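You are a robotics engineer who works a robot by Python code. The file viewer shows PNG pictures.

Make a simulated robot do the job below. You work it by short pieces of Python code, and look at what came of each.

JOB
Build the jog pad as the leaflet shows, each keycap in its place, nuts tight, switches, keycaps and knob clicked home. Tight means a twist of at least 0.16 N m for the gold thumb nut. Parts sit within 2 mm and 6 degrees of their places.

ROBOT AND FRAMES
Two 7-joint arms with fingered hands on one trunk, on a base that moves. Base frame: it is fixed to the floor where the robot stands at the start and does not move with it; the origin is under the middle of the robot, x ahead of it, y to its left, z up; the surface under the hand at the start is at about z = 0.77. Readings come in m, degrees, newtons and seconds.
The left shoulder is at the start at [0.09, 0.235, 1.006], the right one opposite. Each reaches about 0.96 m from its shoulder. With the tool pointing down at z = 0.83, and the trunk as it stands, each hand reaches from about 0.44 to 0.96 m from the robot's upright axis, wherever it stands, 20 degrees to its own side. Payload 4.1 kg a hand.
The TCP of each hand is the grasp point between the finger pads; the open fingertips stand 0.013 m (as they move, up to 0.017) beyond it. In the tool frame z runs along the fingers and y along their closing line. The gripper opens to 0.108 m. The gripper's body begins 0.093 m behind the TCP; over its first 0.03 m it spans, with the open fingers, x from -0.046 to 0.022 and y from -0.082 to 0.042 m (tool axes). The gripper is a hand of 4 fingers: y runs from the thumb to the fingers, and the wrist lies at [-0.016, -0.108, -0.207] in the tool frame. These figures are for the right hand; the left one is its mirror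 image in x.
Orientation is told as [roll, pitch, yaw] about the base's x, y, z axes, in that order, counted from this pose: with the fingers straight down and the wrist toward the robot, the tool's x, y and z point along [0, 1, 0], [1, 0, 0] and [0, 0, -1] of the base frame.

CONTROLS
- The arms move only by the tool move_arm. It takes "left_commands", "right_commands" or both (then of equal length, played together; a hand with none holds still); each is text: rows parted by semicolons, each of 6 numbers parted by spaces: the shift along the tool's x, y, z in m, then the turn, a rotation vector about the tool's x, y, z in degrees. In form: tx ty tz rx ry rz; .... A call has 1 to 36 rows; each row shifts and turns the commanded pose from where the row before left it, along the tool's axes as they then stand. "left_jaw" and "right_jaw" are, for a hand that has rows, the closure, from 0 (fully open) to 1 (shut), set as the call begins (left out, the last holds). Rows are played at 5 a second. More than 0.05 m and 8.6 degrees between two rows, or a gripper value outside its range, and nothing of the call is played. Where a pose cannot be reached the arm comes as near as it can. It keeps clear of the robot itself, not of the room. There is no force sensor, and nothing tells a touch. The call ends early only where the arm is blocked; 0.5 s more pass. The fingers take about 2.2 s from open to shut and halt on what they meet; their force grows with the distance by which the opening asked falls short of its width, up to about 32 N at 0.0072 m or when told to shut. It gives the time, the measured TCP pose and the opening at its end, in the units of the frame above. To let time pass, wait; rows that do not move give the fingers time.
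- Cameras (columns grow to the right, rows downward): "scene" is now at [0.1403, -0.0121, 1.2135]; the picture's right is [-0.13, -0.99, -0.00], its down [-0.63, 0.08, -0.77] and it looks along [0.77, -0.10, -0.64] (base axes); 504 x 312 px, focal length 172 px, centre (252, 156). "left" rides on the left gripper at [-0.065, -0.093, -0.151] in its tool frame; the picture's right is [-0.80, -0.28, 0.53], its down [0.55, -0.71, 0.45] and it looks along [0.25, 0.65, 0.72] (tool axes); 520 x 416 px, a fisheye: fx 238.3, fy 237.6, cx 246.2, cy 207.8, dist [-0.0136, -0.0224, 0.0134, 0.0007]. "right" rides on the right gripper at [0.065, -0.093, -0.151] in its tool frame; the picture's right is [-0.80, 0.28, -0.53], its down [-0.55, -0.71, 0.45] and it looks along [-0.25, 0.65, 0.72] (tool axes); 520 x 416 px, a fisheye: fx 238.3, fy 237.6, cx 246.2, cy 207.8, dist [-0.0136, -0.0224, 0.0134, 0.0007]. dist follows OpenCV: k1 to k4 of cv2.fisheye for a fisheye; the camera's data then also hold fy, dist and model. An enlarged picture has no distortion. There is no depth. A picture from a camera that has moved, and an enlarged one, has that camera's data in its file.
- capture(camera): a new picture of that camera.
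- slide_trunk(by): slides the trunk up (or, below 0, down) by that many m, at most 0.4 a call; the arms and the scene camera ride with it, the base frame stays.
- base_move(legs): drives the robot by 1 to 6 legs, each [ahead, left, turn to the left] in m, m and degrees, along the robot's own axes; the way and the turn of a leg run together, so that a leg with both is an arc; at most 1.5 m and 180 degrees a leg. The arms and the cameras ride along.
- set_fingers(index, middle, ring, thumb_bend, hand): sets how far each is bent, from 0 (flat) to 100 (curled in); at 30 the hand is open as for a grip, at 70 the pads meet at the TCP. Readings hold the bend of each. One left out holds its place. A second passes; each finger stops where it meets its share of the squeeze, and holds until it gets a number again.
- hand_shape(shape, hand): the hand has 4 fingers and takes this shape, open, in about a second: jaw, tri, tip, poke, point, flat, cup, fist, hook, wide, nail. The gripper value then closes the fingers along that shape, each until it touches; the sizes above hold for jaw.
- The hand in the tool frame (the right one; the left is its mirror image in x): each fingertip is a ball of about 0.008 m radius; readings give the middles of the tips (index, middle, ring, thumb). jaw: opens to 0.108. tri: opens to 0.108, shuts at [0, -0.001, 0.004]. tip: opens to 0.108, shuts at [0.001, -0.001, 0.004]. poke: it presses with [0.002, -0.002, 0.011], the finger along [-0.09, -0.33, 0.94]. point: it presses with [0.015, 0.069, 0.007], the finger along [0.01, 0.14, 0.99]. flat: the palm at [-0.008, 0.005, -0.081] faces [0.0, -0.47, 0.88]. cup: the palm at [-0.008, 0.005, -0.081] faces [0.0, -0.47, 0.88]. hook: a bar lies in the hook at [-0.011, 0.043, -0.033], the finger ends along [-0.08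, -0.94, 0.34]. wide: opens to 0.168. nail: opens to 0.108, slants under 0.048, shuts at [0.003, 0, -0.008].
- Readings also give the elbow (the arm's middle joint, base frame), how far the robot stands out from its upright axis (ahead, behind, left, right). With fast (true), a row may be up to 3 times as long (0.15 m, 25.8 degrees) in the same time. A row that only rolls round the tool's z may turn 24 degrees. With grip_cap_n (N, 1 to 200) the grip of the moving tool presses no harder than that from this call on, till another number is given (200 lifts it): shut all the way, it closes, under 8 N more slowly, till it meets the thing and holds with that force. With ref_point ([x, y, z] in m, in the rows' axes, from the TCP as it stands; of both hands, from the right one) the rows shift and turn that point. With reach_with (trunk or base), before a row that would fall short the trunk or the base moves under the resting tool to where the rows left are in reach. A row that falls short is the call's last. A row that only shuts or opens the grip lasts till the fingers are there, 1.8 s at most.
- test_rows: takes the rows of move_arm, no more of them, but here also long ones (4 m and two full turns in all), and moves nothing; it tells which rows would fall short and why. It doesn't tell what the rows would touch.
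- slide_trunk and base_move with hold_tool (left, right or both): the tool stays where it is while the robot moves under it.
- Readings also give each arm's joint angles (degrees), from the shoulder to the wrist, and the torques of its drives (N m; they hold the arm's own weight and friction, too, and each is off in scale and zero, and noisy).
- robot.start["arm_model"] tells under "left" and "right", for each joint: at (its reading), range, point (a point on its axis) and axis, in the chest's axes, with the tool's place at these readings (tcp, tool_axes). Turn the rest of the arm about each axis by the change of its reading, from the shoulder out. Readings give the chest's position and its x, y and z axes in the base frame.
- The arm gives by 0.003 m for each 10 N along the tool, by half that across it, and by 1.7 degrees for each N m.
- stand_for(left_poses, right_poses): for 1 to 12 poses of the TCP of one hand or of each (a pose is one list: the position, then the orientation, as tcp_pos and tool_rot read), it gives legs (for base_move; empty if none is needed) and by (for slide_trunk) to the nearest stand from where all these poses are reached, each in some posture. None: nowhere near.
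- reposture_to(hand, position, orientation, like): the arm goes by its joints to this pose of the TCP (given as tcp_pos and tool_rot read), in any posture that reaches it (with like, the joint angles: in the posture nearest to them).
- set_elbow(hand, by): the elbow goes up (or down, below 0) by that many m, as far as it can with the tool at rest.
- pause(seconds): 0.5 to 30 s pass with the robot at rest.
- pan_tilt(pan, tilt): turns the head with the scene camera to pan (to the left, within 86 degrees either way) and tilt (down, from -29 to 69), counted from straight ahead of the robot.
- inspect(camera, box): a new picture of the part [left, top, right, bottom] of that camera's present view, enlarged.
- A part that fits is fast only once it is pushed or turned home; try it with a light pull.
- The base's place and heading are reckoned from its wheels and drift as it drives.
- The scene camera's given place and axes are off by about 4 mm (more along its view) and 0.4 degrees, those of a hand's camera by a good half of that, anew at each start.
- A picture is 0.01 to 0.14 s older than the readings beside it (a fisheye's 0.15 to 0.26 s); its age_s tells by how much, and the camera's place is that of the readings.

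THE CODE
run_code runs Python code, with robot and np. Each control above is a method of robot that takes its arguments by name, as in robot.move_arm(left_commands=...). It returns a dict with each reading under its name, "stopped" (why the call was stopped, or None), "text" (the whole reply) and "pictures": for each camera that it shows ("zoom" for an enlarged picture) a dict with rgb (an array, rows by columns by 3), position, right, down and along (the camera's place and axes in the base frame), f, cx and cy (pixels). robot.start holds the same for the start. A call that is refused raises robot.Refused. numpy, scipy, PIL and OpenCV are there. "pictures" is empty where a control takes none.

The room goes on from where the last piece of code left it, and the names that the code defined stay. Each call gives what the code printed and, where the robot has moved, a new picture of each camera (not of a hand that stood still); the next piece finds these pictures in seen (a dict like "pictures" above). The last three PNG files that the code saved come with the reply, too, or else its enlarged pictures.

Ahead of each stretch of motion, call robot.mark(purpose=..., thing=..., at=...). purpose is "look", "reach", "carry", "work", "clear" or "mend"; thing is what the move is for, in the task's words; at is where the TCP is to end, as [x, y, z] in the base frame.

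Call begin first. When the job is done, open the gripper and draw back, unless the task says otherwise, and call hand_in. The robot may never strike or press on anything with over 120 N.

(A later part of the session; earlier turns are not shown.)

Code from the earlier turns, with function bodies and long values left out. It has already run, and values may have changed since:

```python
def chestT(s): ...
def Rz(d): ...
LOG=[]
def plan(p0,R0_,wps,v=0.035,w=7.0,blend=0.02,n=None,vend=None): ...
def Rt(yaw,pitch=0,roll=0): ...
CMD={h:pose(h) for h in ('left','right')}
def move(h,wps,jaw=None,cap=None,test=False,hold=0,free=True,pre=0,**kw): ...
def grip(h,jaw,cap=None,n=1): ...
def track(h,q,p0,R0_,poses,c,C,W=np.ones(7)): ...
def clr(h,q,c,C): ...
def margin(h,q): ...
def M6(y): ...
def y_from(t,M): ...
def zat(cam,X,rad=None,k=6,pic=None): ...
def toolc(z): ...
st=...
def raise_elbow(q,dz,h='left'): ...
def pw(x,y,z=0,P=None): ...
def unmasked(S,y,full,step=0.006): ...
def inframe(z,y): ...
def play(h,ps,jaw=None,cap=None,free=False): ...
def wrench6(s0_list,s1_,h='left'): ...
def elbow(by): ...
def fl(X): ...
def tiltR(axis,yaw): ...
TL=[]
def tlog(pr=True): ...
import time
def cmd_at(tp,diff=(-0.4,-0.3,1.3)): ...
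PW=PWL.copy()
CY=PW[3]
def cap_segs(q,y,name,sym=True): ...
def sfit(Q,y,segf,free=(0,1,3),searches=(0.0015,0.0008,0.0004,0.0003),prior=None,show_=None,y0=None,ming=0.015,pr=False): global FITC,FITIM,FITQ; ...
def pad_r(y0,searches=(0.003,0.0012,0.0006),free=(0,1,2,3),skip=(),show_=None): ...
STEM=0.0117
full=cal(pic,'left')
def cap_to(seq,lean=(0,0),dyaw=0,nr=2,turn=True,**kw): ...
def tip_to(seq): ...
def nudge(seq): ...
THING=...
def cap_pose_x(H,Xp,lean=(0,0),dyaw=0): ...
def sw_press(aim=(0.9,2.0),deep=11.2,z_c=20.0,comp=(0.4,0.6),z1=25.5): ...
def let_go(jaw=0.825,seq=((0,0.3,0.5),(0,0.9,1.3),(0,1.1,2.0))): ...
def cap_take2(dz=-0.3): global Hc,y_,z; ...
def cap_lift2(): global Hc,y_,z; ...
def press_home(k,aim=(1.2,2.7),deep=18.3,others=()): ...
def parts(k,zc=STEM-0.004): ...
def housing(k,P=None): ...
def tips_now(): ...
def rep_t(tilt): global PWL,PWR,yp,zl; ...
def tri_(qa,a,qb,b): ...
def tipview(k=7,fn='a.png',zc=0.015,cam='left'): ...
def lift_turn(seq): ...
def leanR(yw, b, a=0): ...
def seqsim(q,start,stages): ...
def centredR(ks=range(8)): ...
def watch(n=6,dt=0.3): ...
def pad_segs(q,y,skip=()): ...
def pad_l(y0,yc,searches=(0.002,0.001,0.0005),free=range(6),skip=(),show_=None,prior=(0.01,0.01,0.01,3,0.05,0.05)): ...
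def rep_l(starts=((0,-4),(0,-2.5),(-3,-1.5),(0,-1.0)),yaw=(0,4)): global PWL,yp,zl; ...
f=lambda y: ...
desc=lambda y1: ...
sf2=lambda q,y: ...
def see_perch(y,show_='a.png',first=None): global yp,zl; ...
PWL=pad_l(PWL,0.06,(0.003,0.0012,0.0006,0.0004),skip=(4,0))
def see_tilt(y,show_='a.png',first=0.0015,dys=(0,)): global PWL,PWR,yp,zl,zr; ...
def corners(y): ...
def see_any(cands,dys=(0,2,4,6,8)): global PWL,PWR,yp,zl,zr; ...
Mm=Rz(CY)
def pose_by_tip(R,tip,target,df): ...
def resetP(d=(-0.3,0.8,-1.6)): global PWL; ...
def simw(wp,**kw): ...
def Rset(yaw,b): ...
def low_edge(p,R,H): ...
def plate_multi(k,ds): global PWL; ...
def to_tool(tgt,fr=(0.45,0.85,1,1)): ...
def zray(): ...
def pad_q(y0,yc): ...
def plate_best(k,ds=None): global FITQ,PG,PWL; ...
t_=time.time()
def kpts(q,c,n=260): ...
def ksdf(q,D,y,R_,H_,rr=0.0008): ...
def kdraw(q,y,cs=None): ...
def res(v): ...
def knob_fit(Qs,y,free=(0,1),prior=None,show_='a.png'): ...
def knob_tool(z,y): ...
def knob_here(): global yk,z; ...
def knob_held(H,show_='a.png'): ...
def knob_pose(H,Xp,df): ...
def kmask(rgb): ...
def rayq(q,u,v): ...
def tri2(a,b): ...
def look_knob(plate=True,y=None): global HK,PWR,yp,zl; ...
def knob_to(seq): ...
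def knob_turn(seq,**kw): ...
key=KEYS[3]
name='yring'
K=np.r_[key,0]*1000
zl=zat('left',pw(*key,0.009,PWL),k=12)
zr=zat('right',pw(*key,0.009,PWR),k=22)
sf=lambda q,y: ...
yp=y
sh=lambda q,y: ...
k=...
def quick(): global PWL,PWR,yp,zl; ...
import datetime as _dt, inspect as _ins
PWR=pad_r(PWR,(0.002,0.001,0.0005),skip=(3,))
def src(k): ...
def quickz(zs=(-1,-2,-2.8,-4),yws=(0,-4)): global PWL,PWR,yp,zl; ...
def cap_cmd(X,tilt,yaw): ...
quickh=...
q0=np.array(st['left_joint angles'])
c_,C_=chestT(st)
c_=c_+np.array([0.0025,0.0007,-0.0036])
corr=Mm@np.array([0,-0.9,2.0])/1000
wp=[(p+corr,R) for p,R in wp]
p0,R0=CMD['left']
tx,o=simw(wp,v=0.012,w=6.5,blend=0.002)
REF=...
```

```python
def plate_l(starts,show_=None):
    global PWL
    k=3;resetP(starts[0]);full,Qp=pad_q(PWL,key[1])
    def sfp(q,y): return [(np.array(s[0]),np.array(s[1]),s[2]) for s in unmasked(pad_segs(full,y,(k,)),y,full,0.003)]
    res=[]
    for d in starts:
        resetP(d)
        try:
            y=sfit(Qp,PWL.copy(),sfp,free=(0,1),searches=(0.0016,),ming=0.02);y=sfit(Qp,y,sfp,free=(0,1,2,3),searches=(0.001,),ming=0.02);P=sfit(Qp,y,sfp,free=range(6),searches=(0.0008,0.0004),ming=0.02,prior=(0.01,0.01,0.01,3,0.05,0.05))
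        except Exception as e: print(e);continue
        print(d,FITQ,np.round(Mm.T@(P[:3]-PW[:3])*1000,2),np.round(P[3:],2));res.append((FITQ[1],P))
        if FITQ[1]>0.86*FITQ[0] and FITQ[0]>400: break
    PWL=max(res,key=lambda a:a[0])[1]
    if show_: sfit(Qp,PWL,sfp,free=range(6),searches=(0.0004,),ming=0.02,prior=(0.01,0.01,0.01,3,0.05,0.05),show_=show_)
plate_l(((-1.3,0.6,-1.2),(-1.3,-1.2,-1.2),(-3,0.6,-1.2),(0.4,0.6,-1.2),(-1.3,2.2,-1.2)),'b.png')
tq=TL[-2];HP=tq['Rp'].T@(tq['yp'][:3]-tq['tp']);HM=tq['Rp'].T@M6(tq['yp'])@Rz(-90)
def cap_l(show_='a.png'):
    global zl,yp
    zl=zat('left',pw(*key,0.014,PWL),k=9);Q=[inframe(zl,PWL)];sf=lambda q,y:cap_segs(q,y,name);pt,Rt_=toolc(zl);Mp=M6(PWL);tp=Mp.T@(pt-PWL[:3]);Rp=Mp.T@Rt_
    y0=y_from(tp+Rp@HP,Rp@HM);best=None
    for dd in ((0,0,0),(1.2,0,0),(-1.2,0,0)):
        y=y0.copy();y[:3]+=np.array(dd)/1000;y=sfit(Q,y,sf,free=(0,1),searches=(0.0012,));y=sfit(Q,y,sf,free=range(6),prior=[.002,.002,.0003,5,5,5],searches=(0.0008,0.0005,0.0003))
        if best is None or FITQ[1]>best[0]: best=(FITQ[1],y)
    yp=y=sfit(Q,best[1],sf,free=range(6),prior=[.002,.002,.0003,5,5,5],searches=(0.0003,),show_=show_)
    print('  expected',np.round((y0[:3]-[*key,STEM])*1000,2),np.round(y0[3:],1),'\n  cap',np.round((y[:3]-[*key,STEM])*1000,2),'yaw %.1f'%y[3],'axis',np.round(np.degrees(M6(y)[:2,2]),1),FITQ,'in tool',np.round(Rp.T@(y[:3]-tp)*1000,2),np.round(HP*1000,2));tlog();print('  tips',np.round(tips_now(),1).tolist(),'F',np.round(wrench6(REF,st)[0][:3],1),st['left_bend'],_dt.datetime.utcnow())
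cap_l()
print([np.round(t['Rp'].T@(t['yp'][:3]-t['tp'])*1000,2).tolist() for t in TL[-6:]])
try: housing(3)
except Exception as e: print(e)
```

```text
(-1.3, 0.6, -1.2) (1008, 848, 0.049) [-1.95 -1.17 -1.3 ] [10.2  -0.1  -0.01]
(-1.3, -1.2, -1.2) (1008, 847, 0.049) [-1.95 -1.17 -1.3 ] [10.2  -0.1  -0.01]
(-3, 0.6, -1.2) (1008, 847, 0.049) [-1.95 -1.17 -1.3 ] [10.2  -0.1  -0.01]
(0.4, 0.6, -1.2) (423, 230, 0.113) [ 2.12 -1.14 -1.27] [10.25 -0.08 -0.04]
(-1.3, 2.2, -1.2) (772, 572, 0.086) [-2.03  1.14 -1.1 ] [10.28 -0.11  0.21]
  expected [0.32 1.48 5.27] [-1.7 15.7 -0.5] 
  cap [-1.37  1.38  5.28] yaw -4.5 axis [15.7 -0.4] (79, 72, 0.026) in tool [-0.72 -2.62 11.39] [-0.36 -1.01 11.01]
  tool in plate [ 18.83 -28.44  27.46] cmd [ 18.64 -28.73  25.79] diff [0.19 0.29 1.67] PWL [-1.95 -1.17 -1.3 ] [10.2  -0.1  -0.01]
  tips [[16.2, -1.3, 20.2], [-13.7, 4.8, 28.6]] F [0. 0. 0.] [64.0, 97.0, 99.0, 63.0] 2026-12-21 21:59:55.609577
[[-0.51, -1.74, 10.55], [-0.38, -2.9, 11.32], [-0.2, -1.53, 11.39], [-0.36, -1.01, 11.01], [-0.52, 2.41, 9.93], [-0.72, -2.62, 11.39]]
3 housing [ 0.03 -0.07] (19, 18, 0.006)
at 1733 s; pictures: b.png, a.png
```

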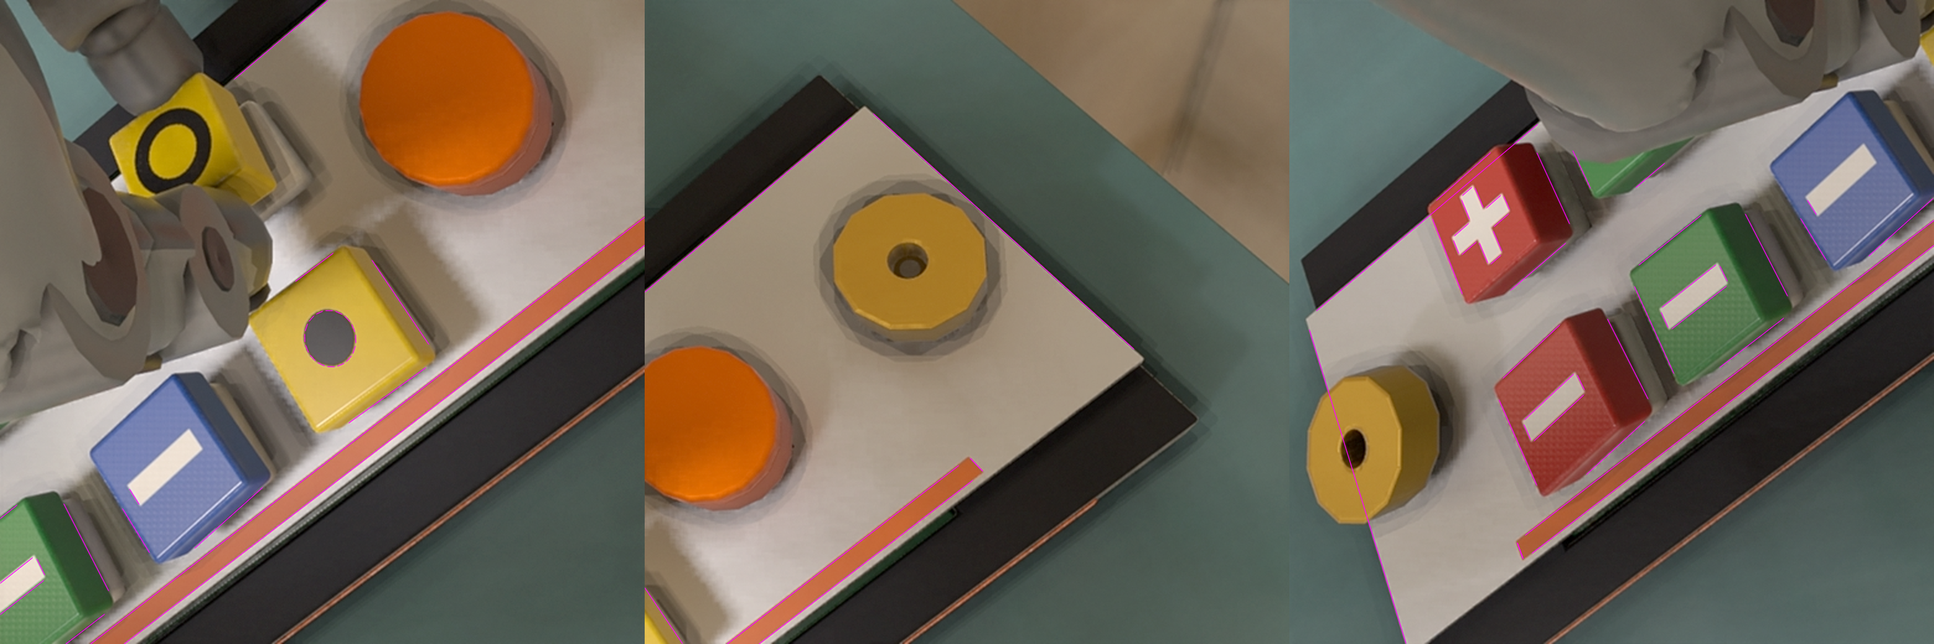

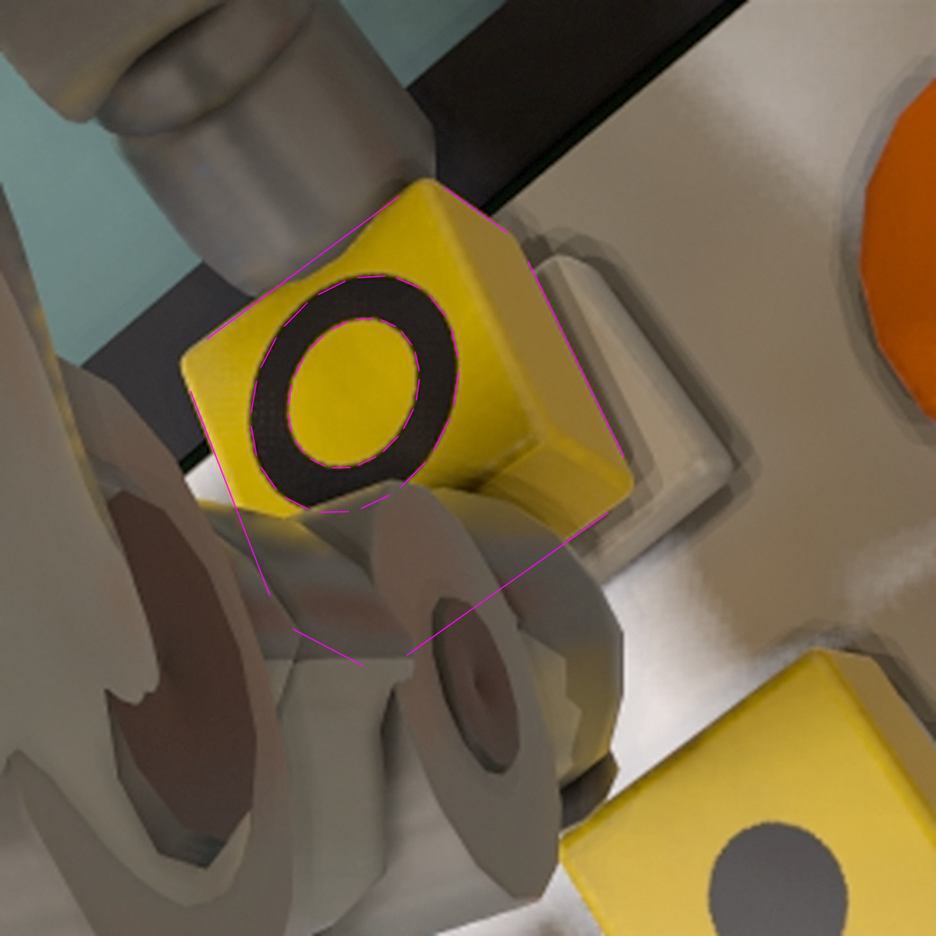

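```python
cap_to([(-0.5,0.5,4.2),(0.1,0,2.5),(0.1,0,1.2)],lean=(16,0),dyaw=0);time.sleep(0.4)
def look1():
    plate_l((tuple(np.round(Mm.T@(PWL[:3]-PW[:3])*1000,2)),));cap_l();housing(3)
look1()
```

```text
t 1734.0 stopped None base [0.2738, -0.2487, -45.2] chest [0.2801, -0.2503, 1.1962]
left [0.9818, -0.5758, 0.8098] vu [ 0.4212 -0.6339  0.8098] [-0.6, 12.9, 5.5] w 0.0153 q [57.9, 43.7, -66.8, 84.2, 47.8, -85.1, 104.2]
  rows 3 err mm [-0.1  0.9  0.1] deg [-0.09 -0.11  0.09] [64.0, 97.0, 99.0, 63.0]
(np.float64(-1.95), np.float64(-1.17), np.float64(-1.3)) (1044, 798, 0.049) [-0.92  0.16  0.3 ] [10.29 -0.07 -0.04]
  expected [ 1.36 -0.08  1.46] [ 2.6 15.8  0.3] 
  cap [-0.3  -0.29  1.43] yaw -0.1 axis [15.8  0. ] (78, 72, 0.028) in tool [-0.71 -2.59 11.41] [-0.36 -1.01 11.01]
  tool in plate [ 19.87 -29.89  23.65] cmd [ 20.06 -29.88  21.73] diff [-0.19 -0.01  1.91] PWL [-0.92  0.16  0.3 ] [10.29 -0.07 -0.04]
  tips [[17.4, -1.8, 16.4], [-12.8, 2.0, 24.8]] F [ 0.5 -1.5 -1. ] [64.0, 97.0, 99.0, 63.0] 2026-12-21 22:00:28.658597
3 housing [ 0.01 -0.06] (16, 16, 0.008)
at 1734 s; pictures: scene, left, a.png
```

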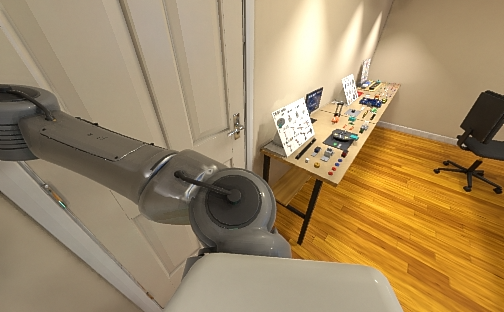

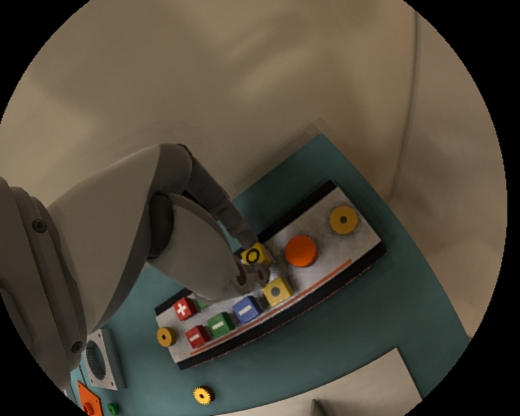

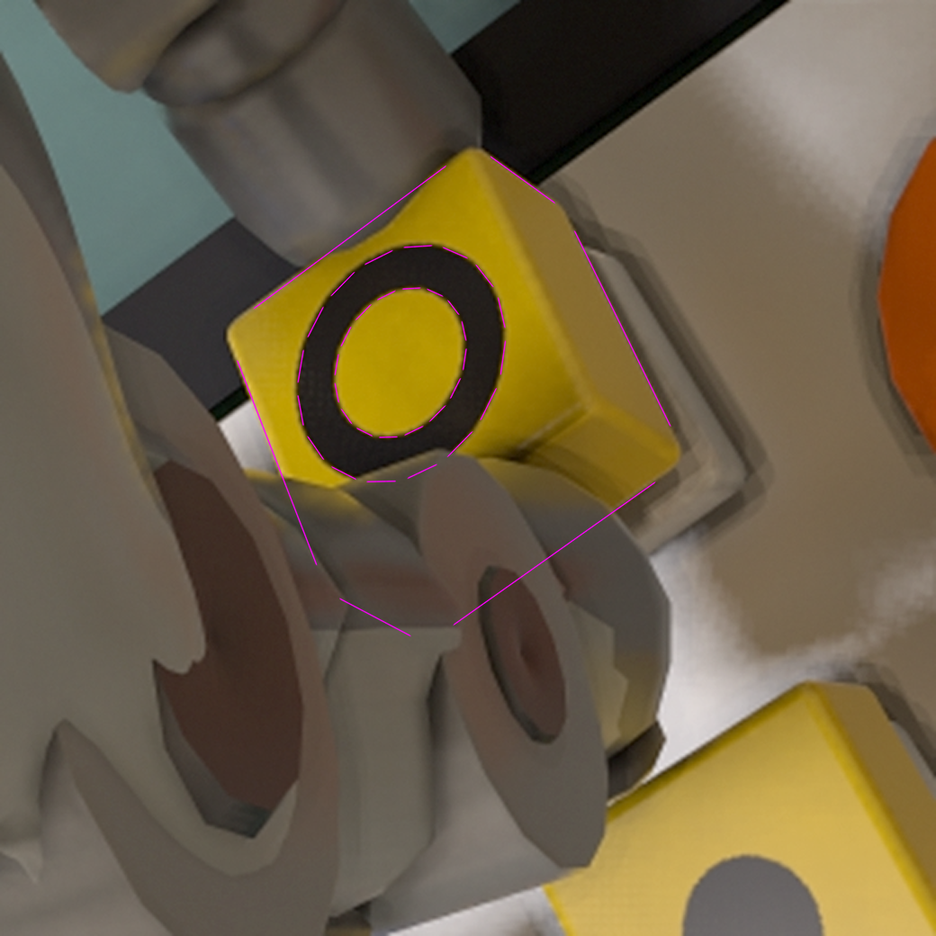

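```python
cap_to([(0.1,0,0.4),(0.15,0,-0.8),(0.15,0,-1.6)],turn=False);time.sleep(0.4);look1()
```

```text
t 1734.8 stopped None base [0.2738, -0.2487, -45.2] chest [0.2789, -0.2503, 1.1949]
left [0.9822, -0.5769, 0.8079] vu [ 0.4214 -0.6351  0.8079] [-0.7, 12.8, 5.5] w 0.0153 q [57.7, 43.5, -66.9, 83.8, 47.6, -84.8, 104.1]
  rows 3 err mm [-0.1 -0.5  1.2] deg [-0.17 -0.21  0.11] [66.0, 97.0, 99.0, 63.0]
(np.float64(-0.92), np.float64(0.16), np.float64(0.3)) (1054, 904, 0.052) [-1.  -0.1 -1. ] [10.28 -0.12 -0.11]
  expected [ 1.7  -0.18 -0.72] [ 2.6 15.7  0.3] 
  cap [-0.73 -0.24 -0.38] yaw -2.5 axis [12.3 -0.7] (81, 75, 0.029) in tool [-0.61 -3.44 11.23] [-0.36 -1.01 11.01]
  tool in plate [ 20.2  -30.    21.47] cmd [ 20.51 -29.59  18.7 ] diff [-0.31 -0.41  2.77] PWL [-1.  -0.1 -1. ] [10.28 -0.12 -0.11]
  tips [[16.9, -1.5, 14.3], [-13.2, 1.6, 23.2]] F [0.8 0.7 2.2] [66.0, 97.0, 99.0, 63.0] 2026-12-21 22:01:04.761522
3 housing [-0.   -0.04] (17, 16, 0.008)
at 1735 s; pictures: scene, a.png
```

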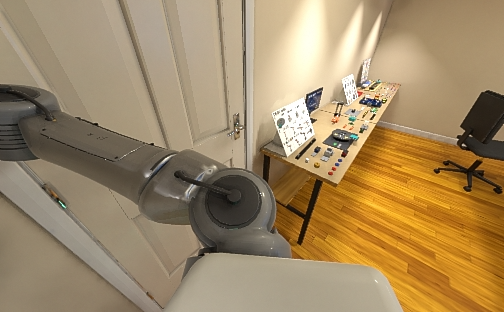

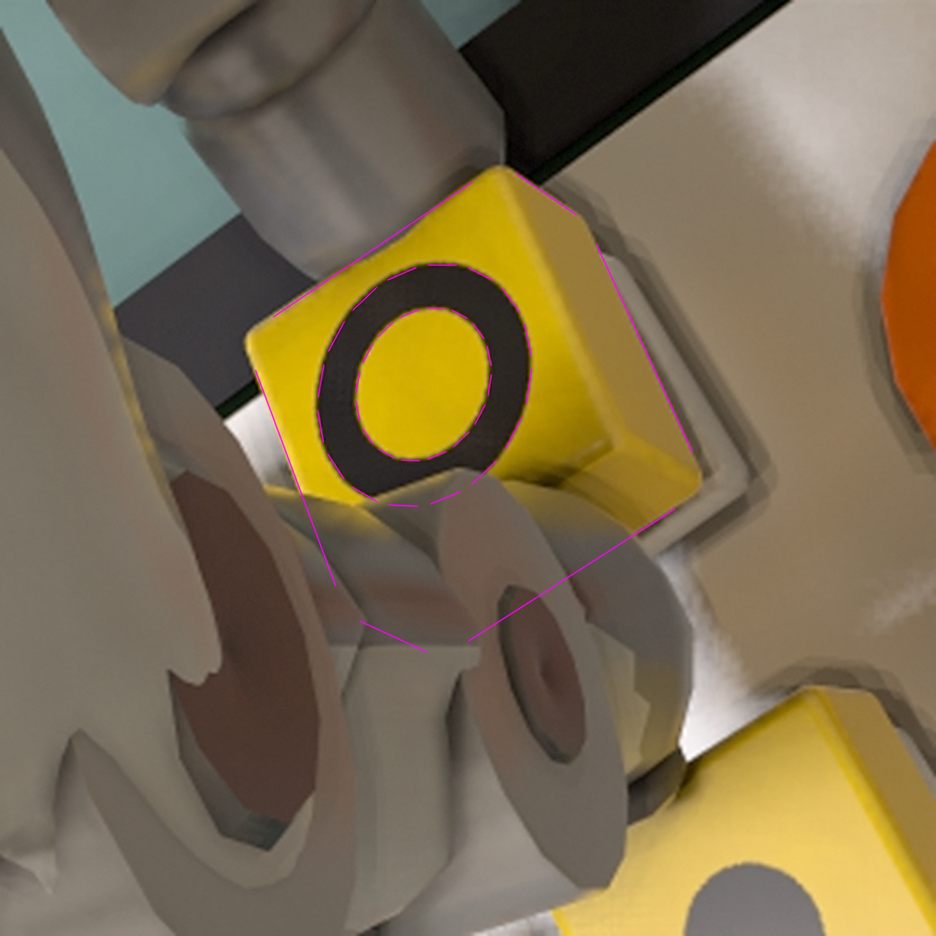

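```python
nudge([(0.2,0.2,1.2),(0.5,0.4,1.0),(0.6,0.35,0.1),(0.6,0.35,-0.5)]);time.sleep(0.4);look1()
```

```text
t 1736.1 stopped None base [0.2738, -0.2487, -45.2] chest [0.2788, -0.2505, 1.1949]
left [0.9824, -0.5767, 0.8077] vu [ 0.4216 -0.6349  0.8077] [-0.7, 12.9, 5.5] w 0.016 q [57.7, 43.5, -66.8, 83.8, 47.7, -84.7, 104.1]
  rows 4 err mm [-0.4 -0.8  1.5] deg [-0.18 -0.12  0.11] [66.0, 97.0, 99.0, 63.0]
(np.float64(-1.0), np.float64(-0.1), np.float64(-1.0)) (1052, 862, 0.054) [-1.24 -0.12 -0.53] [10.28 -0.13 -0.09]
  expected [ 2.21 -0.   -1.32] [ 2.6 15.8  0.3] 
  cap [-0.49 -0.36 -0.81] yaw -3.0 axis [11.8  0.8] (80, 74, 0.026) in tool [-0.94 -3.72 11.12] [-0.36 -1.01 11.01]
  tool in plate [ 20.72 -29.81  20.86] cmd [ 21.11 -29.24  18.2 ] diff [-0.39 -0.57  2.66] PWL [-1.24 -0.12 -0.53] [10.28 -0.13 -0.09]
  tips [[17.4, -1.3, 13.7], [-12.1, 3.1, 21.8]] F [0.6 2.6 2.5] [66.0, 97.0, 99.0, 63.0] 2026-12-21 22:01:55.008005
3 housing [ 0.   -0.08] (19, 17, 0.005)
at 1736 s; pictures: scene, a.png
```

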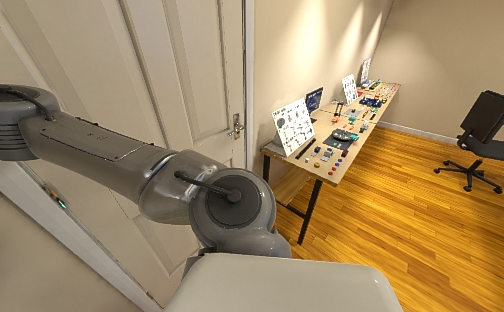

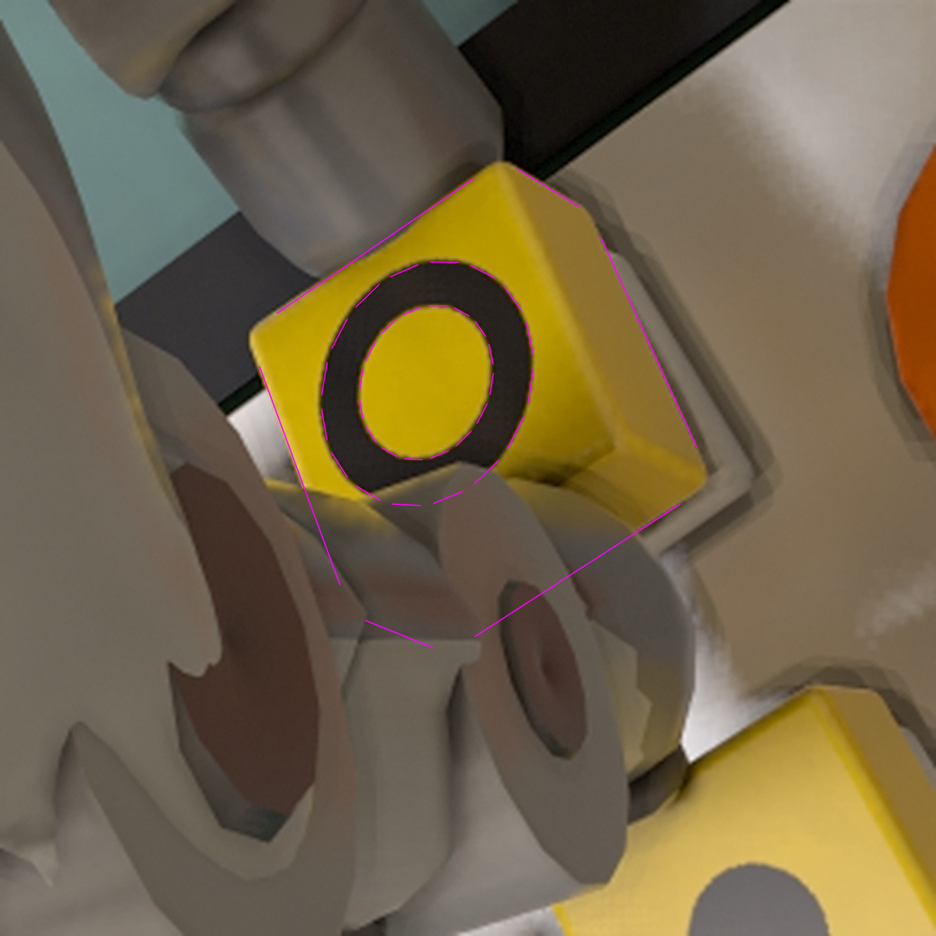

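```python
p0,R0=CMD['left'];play('left',[(p0+Mm@np.array(d)/1000,R0) for d in ((0,-0.2,0.6),(0,-0.3,1.4),(0,-0.3,2.4),(0,-0.3,3.6),(0,-0.3,4.6))],jaw=0.785,cap=5);time.sleep(0.4)
plate_l((tuple(np.round(Mm.T@(PWL[:3]-PW[:3])*1000,2)),))
zl=zat('left',pw(*key,0.012,PWL),k=9);Q=[inframe(zl,PWL)];sf=lambda q,y:cap_segs(q,y,name);best=None
for z0,tl in ((-2.8,0),(-2.3,6),(-1.5,12),(-0.5,10),(-4,0),(0,0)):
    y=y_from(np.array([*key,STEM+z0/1000]),tiltR((tl,0),0)@Rz(-2));y=sfit(Q,y,sf,free=range(6),prior=[.0004,.0004,.002,6,6,6],searches=(0.0012,0.0007,0.0003))
    if best is None or FITQ[1]>best[0]: best=(FITQ[1],y)
yp=y=sfit(Q,best[1],sf,free=range(6),prior=[.0004,.0004,.002,6,6,6],searches=(0.0003,),show_='a.png')
print('  cap',np.round((y[:3]-[*key,STEM])*1000,2),'yaw %.1f'%y[3],'axis',np.round(np.degrees(M6(y)[:2,2]),1),FITQ); zray(); tlog(); print(np.round(tips_now(),1).tolist())
```

```text
t 1738.3 stopped None base [0.2738, -0.2487, -45.2] chest [0.2793, -0.2505, 1.1949]
left [0.9834, -0.5776, 0.8118] vu [ 0.4225 -0.6359  0.8118] [-0.7, 12.9, 5.5] w 0.0245 q [57.8, 43.7, -66.6, 84.2, 47.8, -85.1, 104.0]
  rows 5 err mm [ 0.5 -1.4  1. ] deg [-0.18 -0.12  0.11] [63.0, 96.0, 98.0, 60.0]
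(np.float64(-1.24), np.float64(-0.12), np.float64(-0.53)) (1026, 783, 0.041) [-3.03  0.22 -0.64] [10.27 -0.01 -0.05]
  cap [-0.16 -0.24 -2.19] yaw -6.4 axis [-0.2  0.1] (94, 93, 0.016)
  on the stem axis: [ 0.08 -0.   -2.96]
  tool in plate [ 20.92 -29.85  24.12] cmd [ 21.11 -29.54  22.8 ] diff [-0.2  -0.31  1.31] PWL [-3.03  0.22 -0.64] [10.27 -0.01 -0.05]
[[21.7, -2.0, 16.8], [-17.4, 3.5, 26.2]]
at 1738 s; pictures: scene, left, a.png
```

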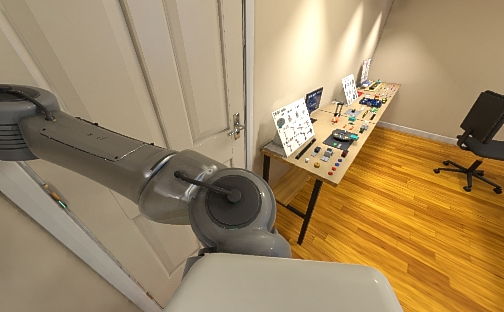

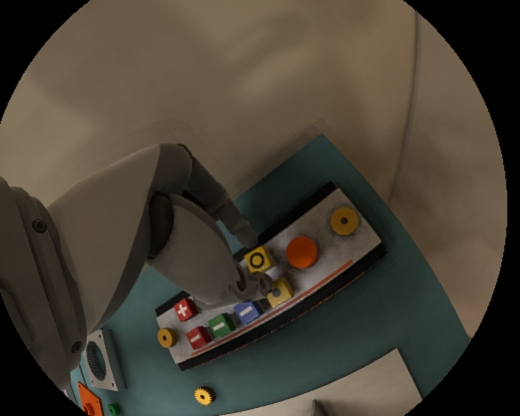

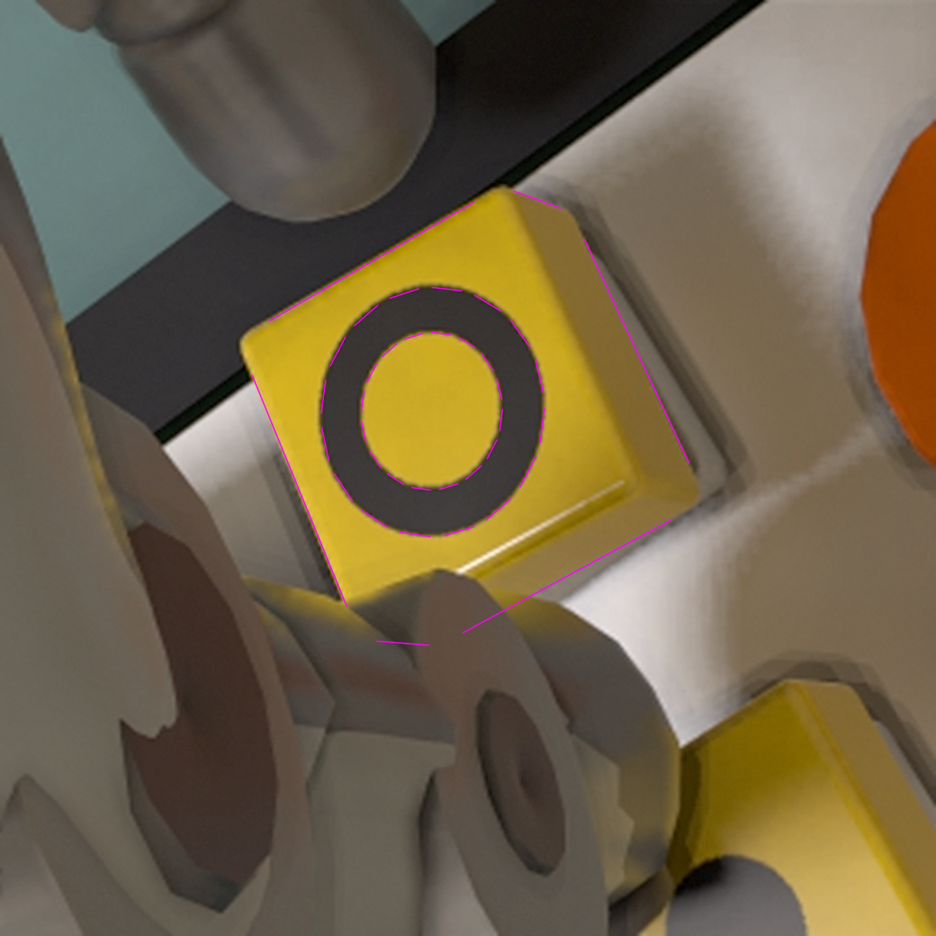

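```python
p0,R0=CMD['left'];Rv=Rt(CY-98);df=np.array([0,-1.6,1.3]);pg=cmd_at(K+[3.3,3.3,35],df)
p1=p0+[0,0,0.015];wp=[(pg+[0,0,0.004],Rv),(pg,Rv)]
tx,o=simw([(p1,R0)]+wp+[(pg-[0,0,0.012],Rt(CY-91))],v=0.015,w=7.5,blend=0.003);print(tx)
if float(tx.split('worst (')[1].split(',')[0])>0.008:
    robot.mark(purpose='mend',thing=THING[name],at=fl(pg-[0,0,0.008]))
    play('left',[(p0+[0,0,0.007],R0),(p1,R0)])
    move('left',wp,v=0.015,w=7.5,blend=0.003,free=False,jaw=1.0,cap=200,hold=2)
    if st['left_bend'][0]<68 or st['left_bend'][3]<69: grip('left',1.0,200,n=4)
    REF=[LOG[-1]];yp[3]=-2.5;quick()
for t in TL:
    if abs(t['yp'][1]-0.06)<0.003 and t['yp'][0]<0 and abs(np.degrees(np.arctan2(t['Rp'][1,1],t['Rp'][0,1]))+0)<5 and t['tp'][2]>0.026: print(np.round(t['tp']*1000-[-15,60,0],1),np.round((t['yp'][2]-STEM)*1000,1),np.round(np.degrees(M6(t['yp'])[:2,2]),1))
```

```text
rows 17 worst (0.011, 'back', 2, 4) end [ 59  58 -75  90  68 -35  16]
t 1739.2 stopped None base [0.2738, -0.2487, -45.2] chest [0.2803, -0.2492, 1.196]
left [0.9827, -0.5762, 0.8266] vu [ 0.422  -0.6345  0.8266] [-0.6, 12.8, 5.5] w 0.0237 q [58.6, 44.4, -65.8, 85.4, 48.5, -86.6, 103.9]
  rows 2 err mm [-0.2 -0.   0.8] deg [-0.08 -0.21  0.09] [61.0, 93.0, 95.0, 62.0]
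t 1743.1 stopped None base [0.2738, -0.2487, -45.2] chest [0.2807, -0.2507, 1.199]
left [0.9795, -0.5736, 0.8223] vu [ 0.4192 -0.6314  0.8223] [-0.2, -0.3, -87.8] w 0.0 q [60.5, 58.5, -75.6, 89.1, 79.4, -34.3, 1.7]
  rows 17 err mm [ 0.1 -1.3  0.6] deg [-0.31  0.19  0.04] [69.0, 100.0, 100.0, 70.0]
  plate (1188, 1014, 0.039) 7 16 s
  cap [-0.06 -0.07 -2.81] yaw -6.6 axis [0.6 0.4] (94, 88, 0.023)
  tool in plate [ 18.14 -27.35  35.19] cmd [ 18.3 -25.1  33.7] diff [-0.16 -2.25  1.49] PWL [ 0.43  0.36 -0.81] [10.32  0.03 -0.09]
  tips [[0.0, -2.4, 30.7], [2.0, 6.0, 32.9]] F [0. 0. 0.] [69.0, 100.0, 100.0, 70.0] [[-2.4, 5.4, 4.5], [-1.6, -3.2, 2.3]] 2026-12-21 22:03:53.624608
at 1743 s; pictures: scene, left, a.png
```

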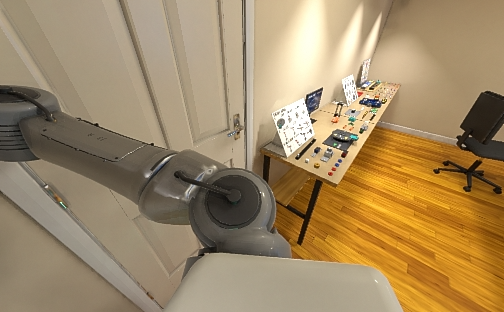

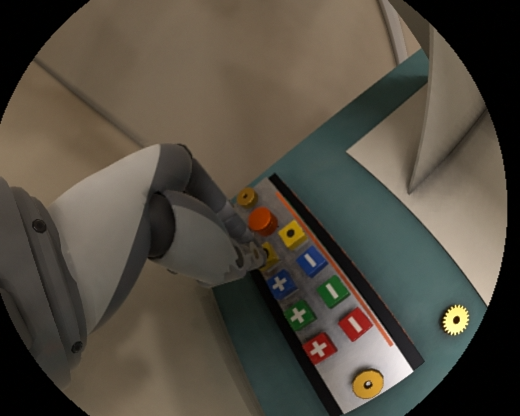

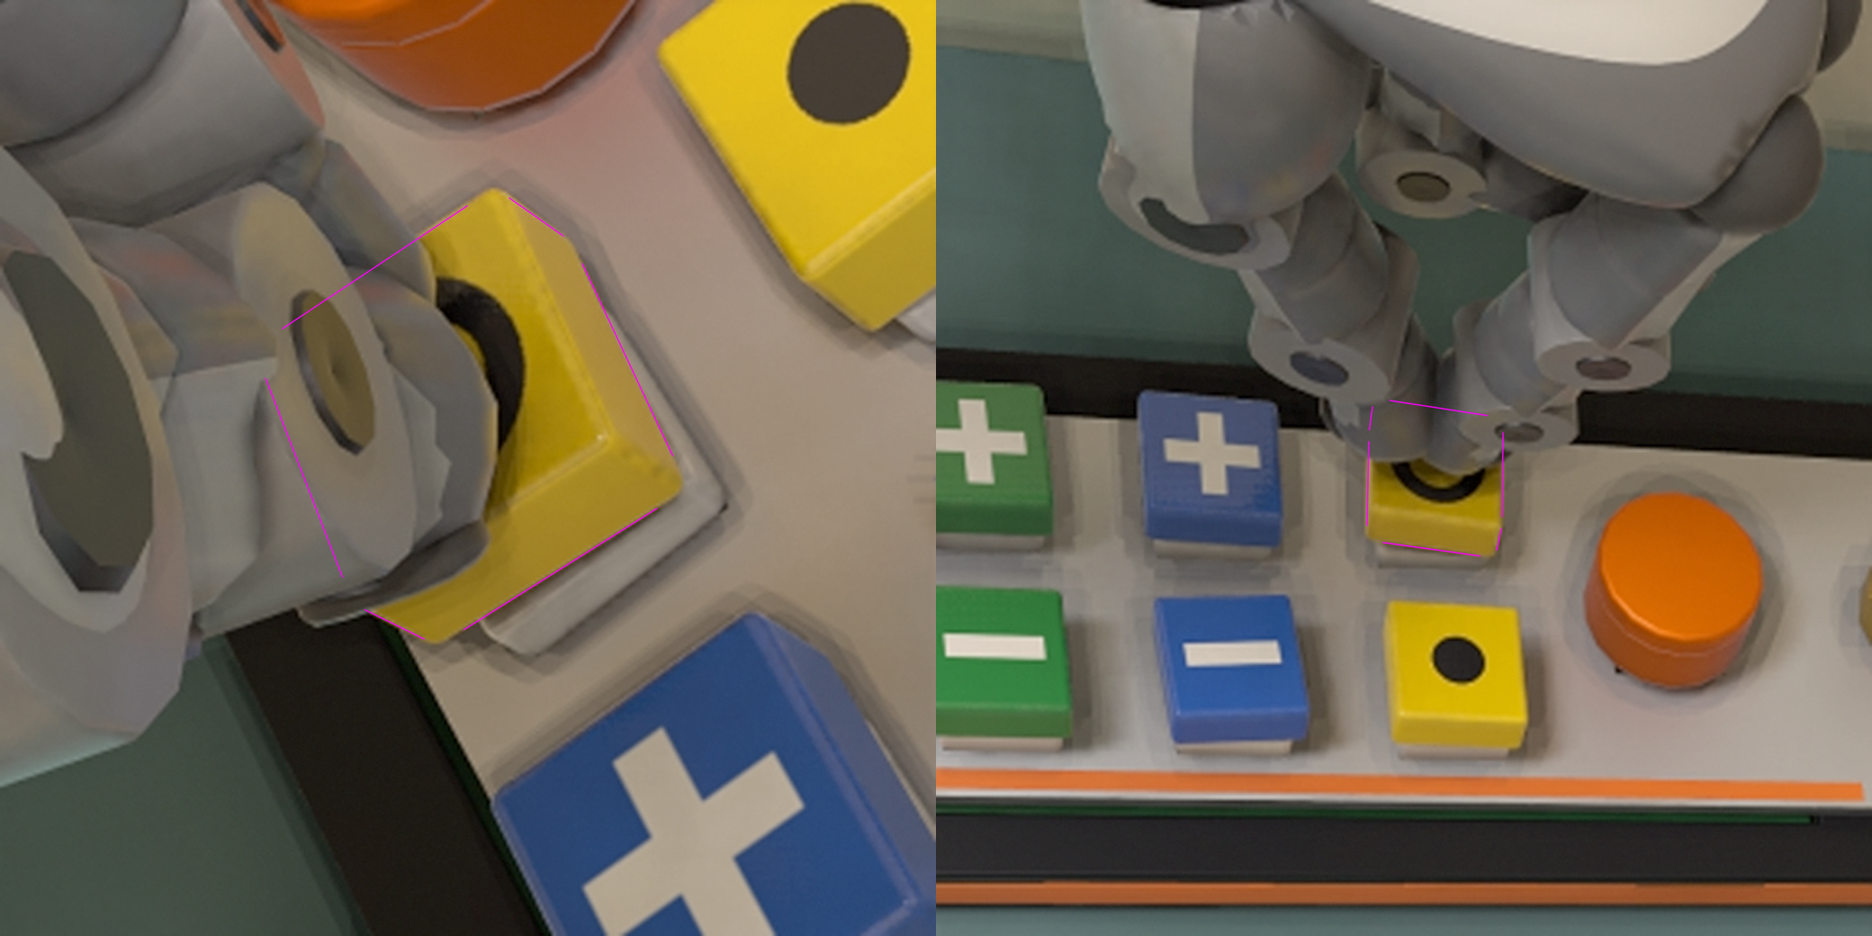

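```python
tip_to([(0.5,-0.2,30.2),(0.6,0.6,28.5),(0.6,0.6,26.6),(0.6,0.6,25.2),(0.6,0.6,24.4)])
p0,R0=CMD['left'];t0=TL[-1];Xc=p0+Mm@(Mm.T@R0@np.array(st['left_fingertips'][0]))
play('left',[(Xc+Rz(a)@(p0-Xc),Rz(a)@R0) for a in (2,5,7.5,8)]);yp[3]=1
quick()
for t in TL[-60:]:
    if t['yp'][1]>0.05 and t['tp'][2]>0.026 and t['tp'][2]<0.04: print(np.round(t['tp']*1000-[-15,60,0],1),np.round((t['yp'][2]-STEM)*1000,1),np.round(np.degrees(M6(t['yp'])[:2,2]),1),[k for k in t])
```

```text
t 1744.8 stopped None base [0.2738, -0.2487, -45.2] chest [0.2806, -0.2504, 1.1989]
left [0.979, -0.5717, 0.8183] vu [ 0.4189 -0.6295  0.8183] [0.1, -0.3, -87.7] w 0.0 q [60.0, 58.5, -75.7, 89.1, 78.9, -34.0, 1.7]
  rows 5 err mm [-0.4 -2.4  2.9] deg [-0.3  -0.11  0.14] [69.0, 100.0, 100.0, 70.0]
t 1746.2 stopped None base [0.2738, -0.2487, -45.2] chest [0.2806, -0.2506, 1.1989]
left [0.9773, -0.5696, 0.8179] vu [ 0.4175 -0.6272  0.8179] [0.1, -0.4, -80.1] w 0.0 q [57.9, 58.9, -75.0, 91.9, 66.4, -34.6, 18.1]
  rows 4 err mm [-1.3 -0.6  2.5] deg [-0.38 -0.17 -0.26] [69.0, 100.0, 100.0, 70.0]
  plate (1083, 1005, 0.047) 6 10 s
  cap [ 0.1   0.08 -2.96] yaw -5.6 axis [-0.8  0.4] (72, 71, 0.022)
  tool in plate [ 17.53 -23.79  31.46] cmd [ 18.17 -21.71  27.4 ] diff [-0.64 -2.08  4.06] PWL [-0.9   0.9  -1.55] [10.32  0.04 -0.07]
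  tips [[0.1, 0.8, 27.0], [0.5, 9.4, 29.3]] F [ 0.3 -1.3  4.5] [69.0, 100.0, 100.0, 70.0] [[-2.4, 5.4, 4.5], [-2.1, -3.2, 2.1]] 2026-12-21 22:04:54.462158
[ 9.7  4.7 27.2] -4.1 [38.6  0.2] ['cmd', 'Rc', 'tp', 'Rp', 'PWL', 'yp', 'meas', 'q']
[ 0.2  4.3 30.5] 7.2 [ 0.1 12.3] ['cmd', 'Rc', 'tp', 'Rp', 'PWL', 'yp', 'meas', 'q']
[ 0.3  4.4 30.6] 6.1 [ 0.1 11.9] ['cmd', 'Rc', 'tp', 'Rp', 'PWL', 'yp', 'meas', 'q']
[ 0.4  2.8 30.1] 6.4 [ 0.  11.9] ['cmd', 'Rc', 'tp', 'Rp', 'PWL', 'yp', 'meas', 'q']
[-0.8  3.4 27.8] -2.7 [ 0.3 -0.3] ['cmd', 'Rc', 'tp', 'Rp', 'PWL', 'yp', 'meas', 'q']
[ 3.   8.2 37.1] -2.7 [ 0.2 -0. ] ['cmd', 'Rc', 'tp', 'Rp', 'PWL', 'yp', 'meas', 'q']
[ 3.   8.2 37.1] -2.8 [0.2 0.1] ['cmd', 'Rc', 'tp', 'Rp', 'PWL', 'yp', 'meas', 'q']
[ 3.7  7.3 35.3] -4.1 [ 0.2 -0.2] ['cmd', 'Rc', 'tp', 'Rp', 'PWL', 'yp', 'meas', 'q']
[ 2.4  8.9 29.7] -4.0 [-6.1  0.5] ['cmd', 'Rc', 'tp', 'Rp', 'PWL', 'yp', 'meas', 'q']
[-2.5  2.5 26.5] -4.5 [-0.2  0.1] ['cmd', 'Rc', 'tp', 'Rp', 'PWL', 'yp', 'meas', 'q']
[ 3.5  7.7 37.3] -3.5 [0.9 0.7] ['cmd', 'Rc', 'tp', 'Rp', 'PWL', 'yp', 'meas', 'q']
[ 3.3  6.3 31.1] -2.9 [-0.4  0. ] ['cmd', 'Rc', 'tp', 'Rp', 'PWL', 'yp', 'meas', 'q']
[ 3.5  5.8 30.8] -2.3 [-8.1 -2.5] ['cmd', 'Rc', 'tp', 'Rp', 'PWL', 'yp', 'meas', 'q']
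[ 3.6  6.1 29.7] -4.2 [-0.1  1.4] ['cmd', 'Rc', 'tp', 'Rp', 'PWL', 'yp', 'meas', 'q']
[ 4.1  6.4 35.8] -4.0 [0.7 0.8] ['cmd', 'Rc', 'tp', 'Rp', 'PWL', 'yp', 'meas', 'q']
[ 2.  10.8 29.9] -4.2 [0.1 1.3] ['cmd', 'Rc', 'tp', 'Rp', 'PWL', 'yp', 'meas', 'q']
at 1746 s; pictures: scene, left, a.png
```

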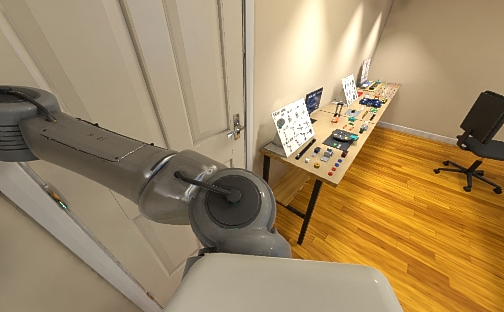

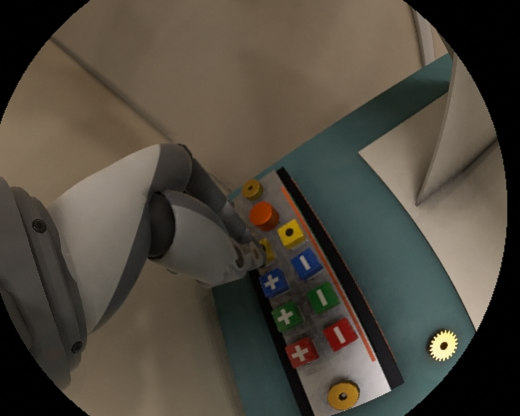

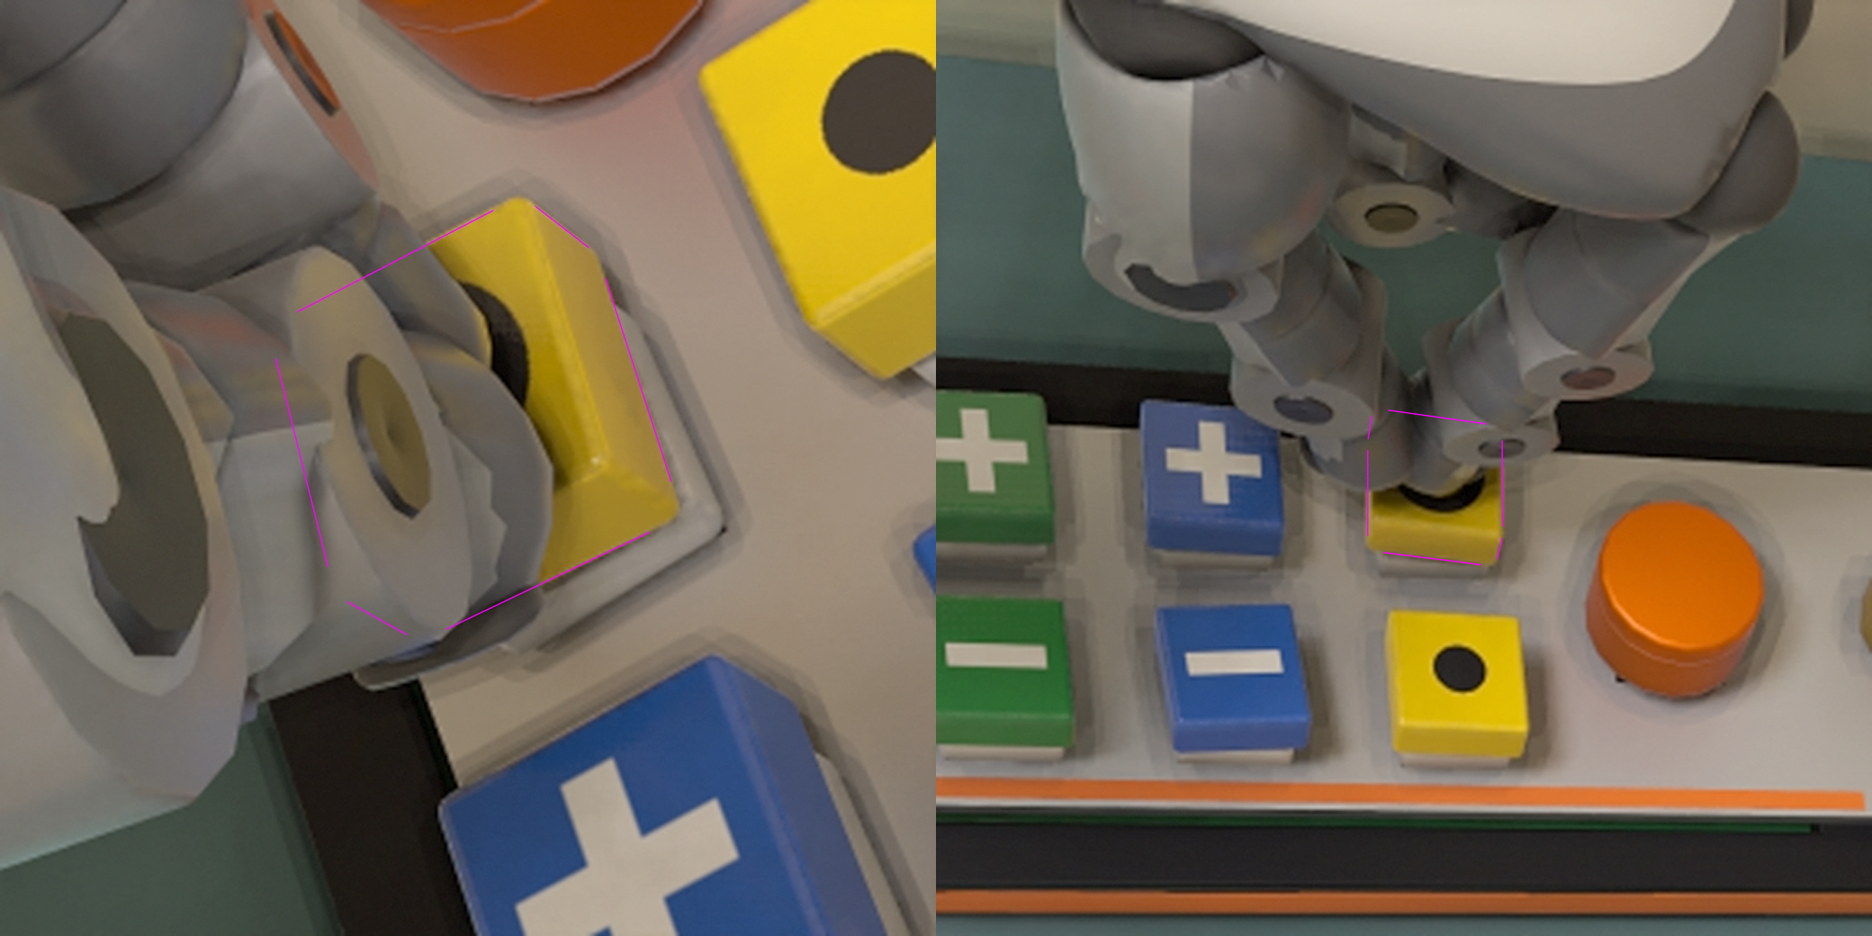

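```python
p0,R0=CMD['left'];Xc=p0+R0@np.array(st['left_fingertips'][0])
play('left',[(Xc+Rz(a)@(p0-Xc)+Mm@np.array([0.5,-0.3,0.3])*a/13/1000,Rz(a)@R0) for a in (2,5,8,11,13,13)]);yp[3]=1.5
def quick2():
    global PWR,zr,yp
    time.sleep(0.2);PWR=pad_r(PWR,(0.002,0.001,0.0005),skip=(3,));zr=zat('right',pw(*key,0.012,PWR),k=12);q=inframe(zr,PWR);sf=lambda q,y:cap_segs(q,y,name,False);best=None
    for z0 in (-2.9,-4):
      for yw in (-5,-1,3):
        y=sfit([q],np.array([*key,STEM+z0/1000,yw,0,0]),sf,free=range(6),prior=[.0001,.0002,.001,4,2,2],searches=(0.0006,0.0004,0.0003))
        if best is None or FITQ[1]>best[0]: best=(FITQ[1],y)
    y=best[1];print('  R cap',np.round((y[:3]-[*key,STEM])*1000,2),'yaw %.1f'%y[3],'axis',np.round(np.degrees(M6(y)[:2,2]),1),FITQ,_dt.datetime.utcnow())
quick()
```

```text
t 1747.9 stopped None base [0.2738, -0.2487, -45.2] chest [0.2792, -0.2491, 1.1976]
left [0.9781, -0.5708, 0.819] vu [ 0.4182 -0.6285  0.819 ] [0.0, -0.3, -66.8] w 0.0 q [54.6, 58.0, -72.3, 94.7, 49.6, -40.9, 41.3]
  rows 6 err mm [ 0.3 -1.8  3.3] deg [-0.28 -0.12  0.04] [69.0, 100.0, 100.0, 70.0]
  plate (1076, 924, 0.043) 7 15 s
  cap [ 0.41 -0.31 -3.09] yaw 0.5 axis [-0.2 -1.1] (79, 73, 0.026)
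  tool in plate [ 16.93 -23.88  31.52] cmd [ 17.4  -21.61  27.7 ] diff [-0.46 -2.27  3.82] PWL [ 0.16  1.58 -0.99] [10.32 -0.05  0.03]
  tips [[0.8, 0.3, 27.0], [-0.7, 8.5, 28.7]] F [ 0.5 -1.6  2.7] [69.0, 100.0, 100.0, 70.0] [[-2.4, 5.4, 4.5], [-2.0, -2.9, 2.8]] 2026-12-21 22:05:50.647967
at 1748 s; pictures: scene, left, a.png
```

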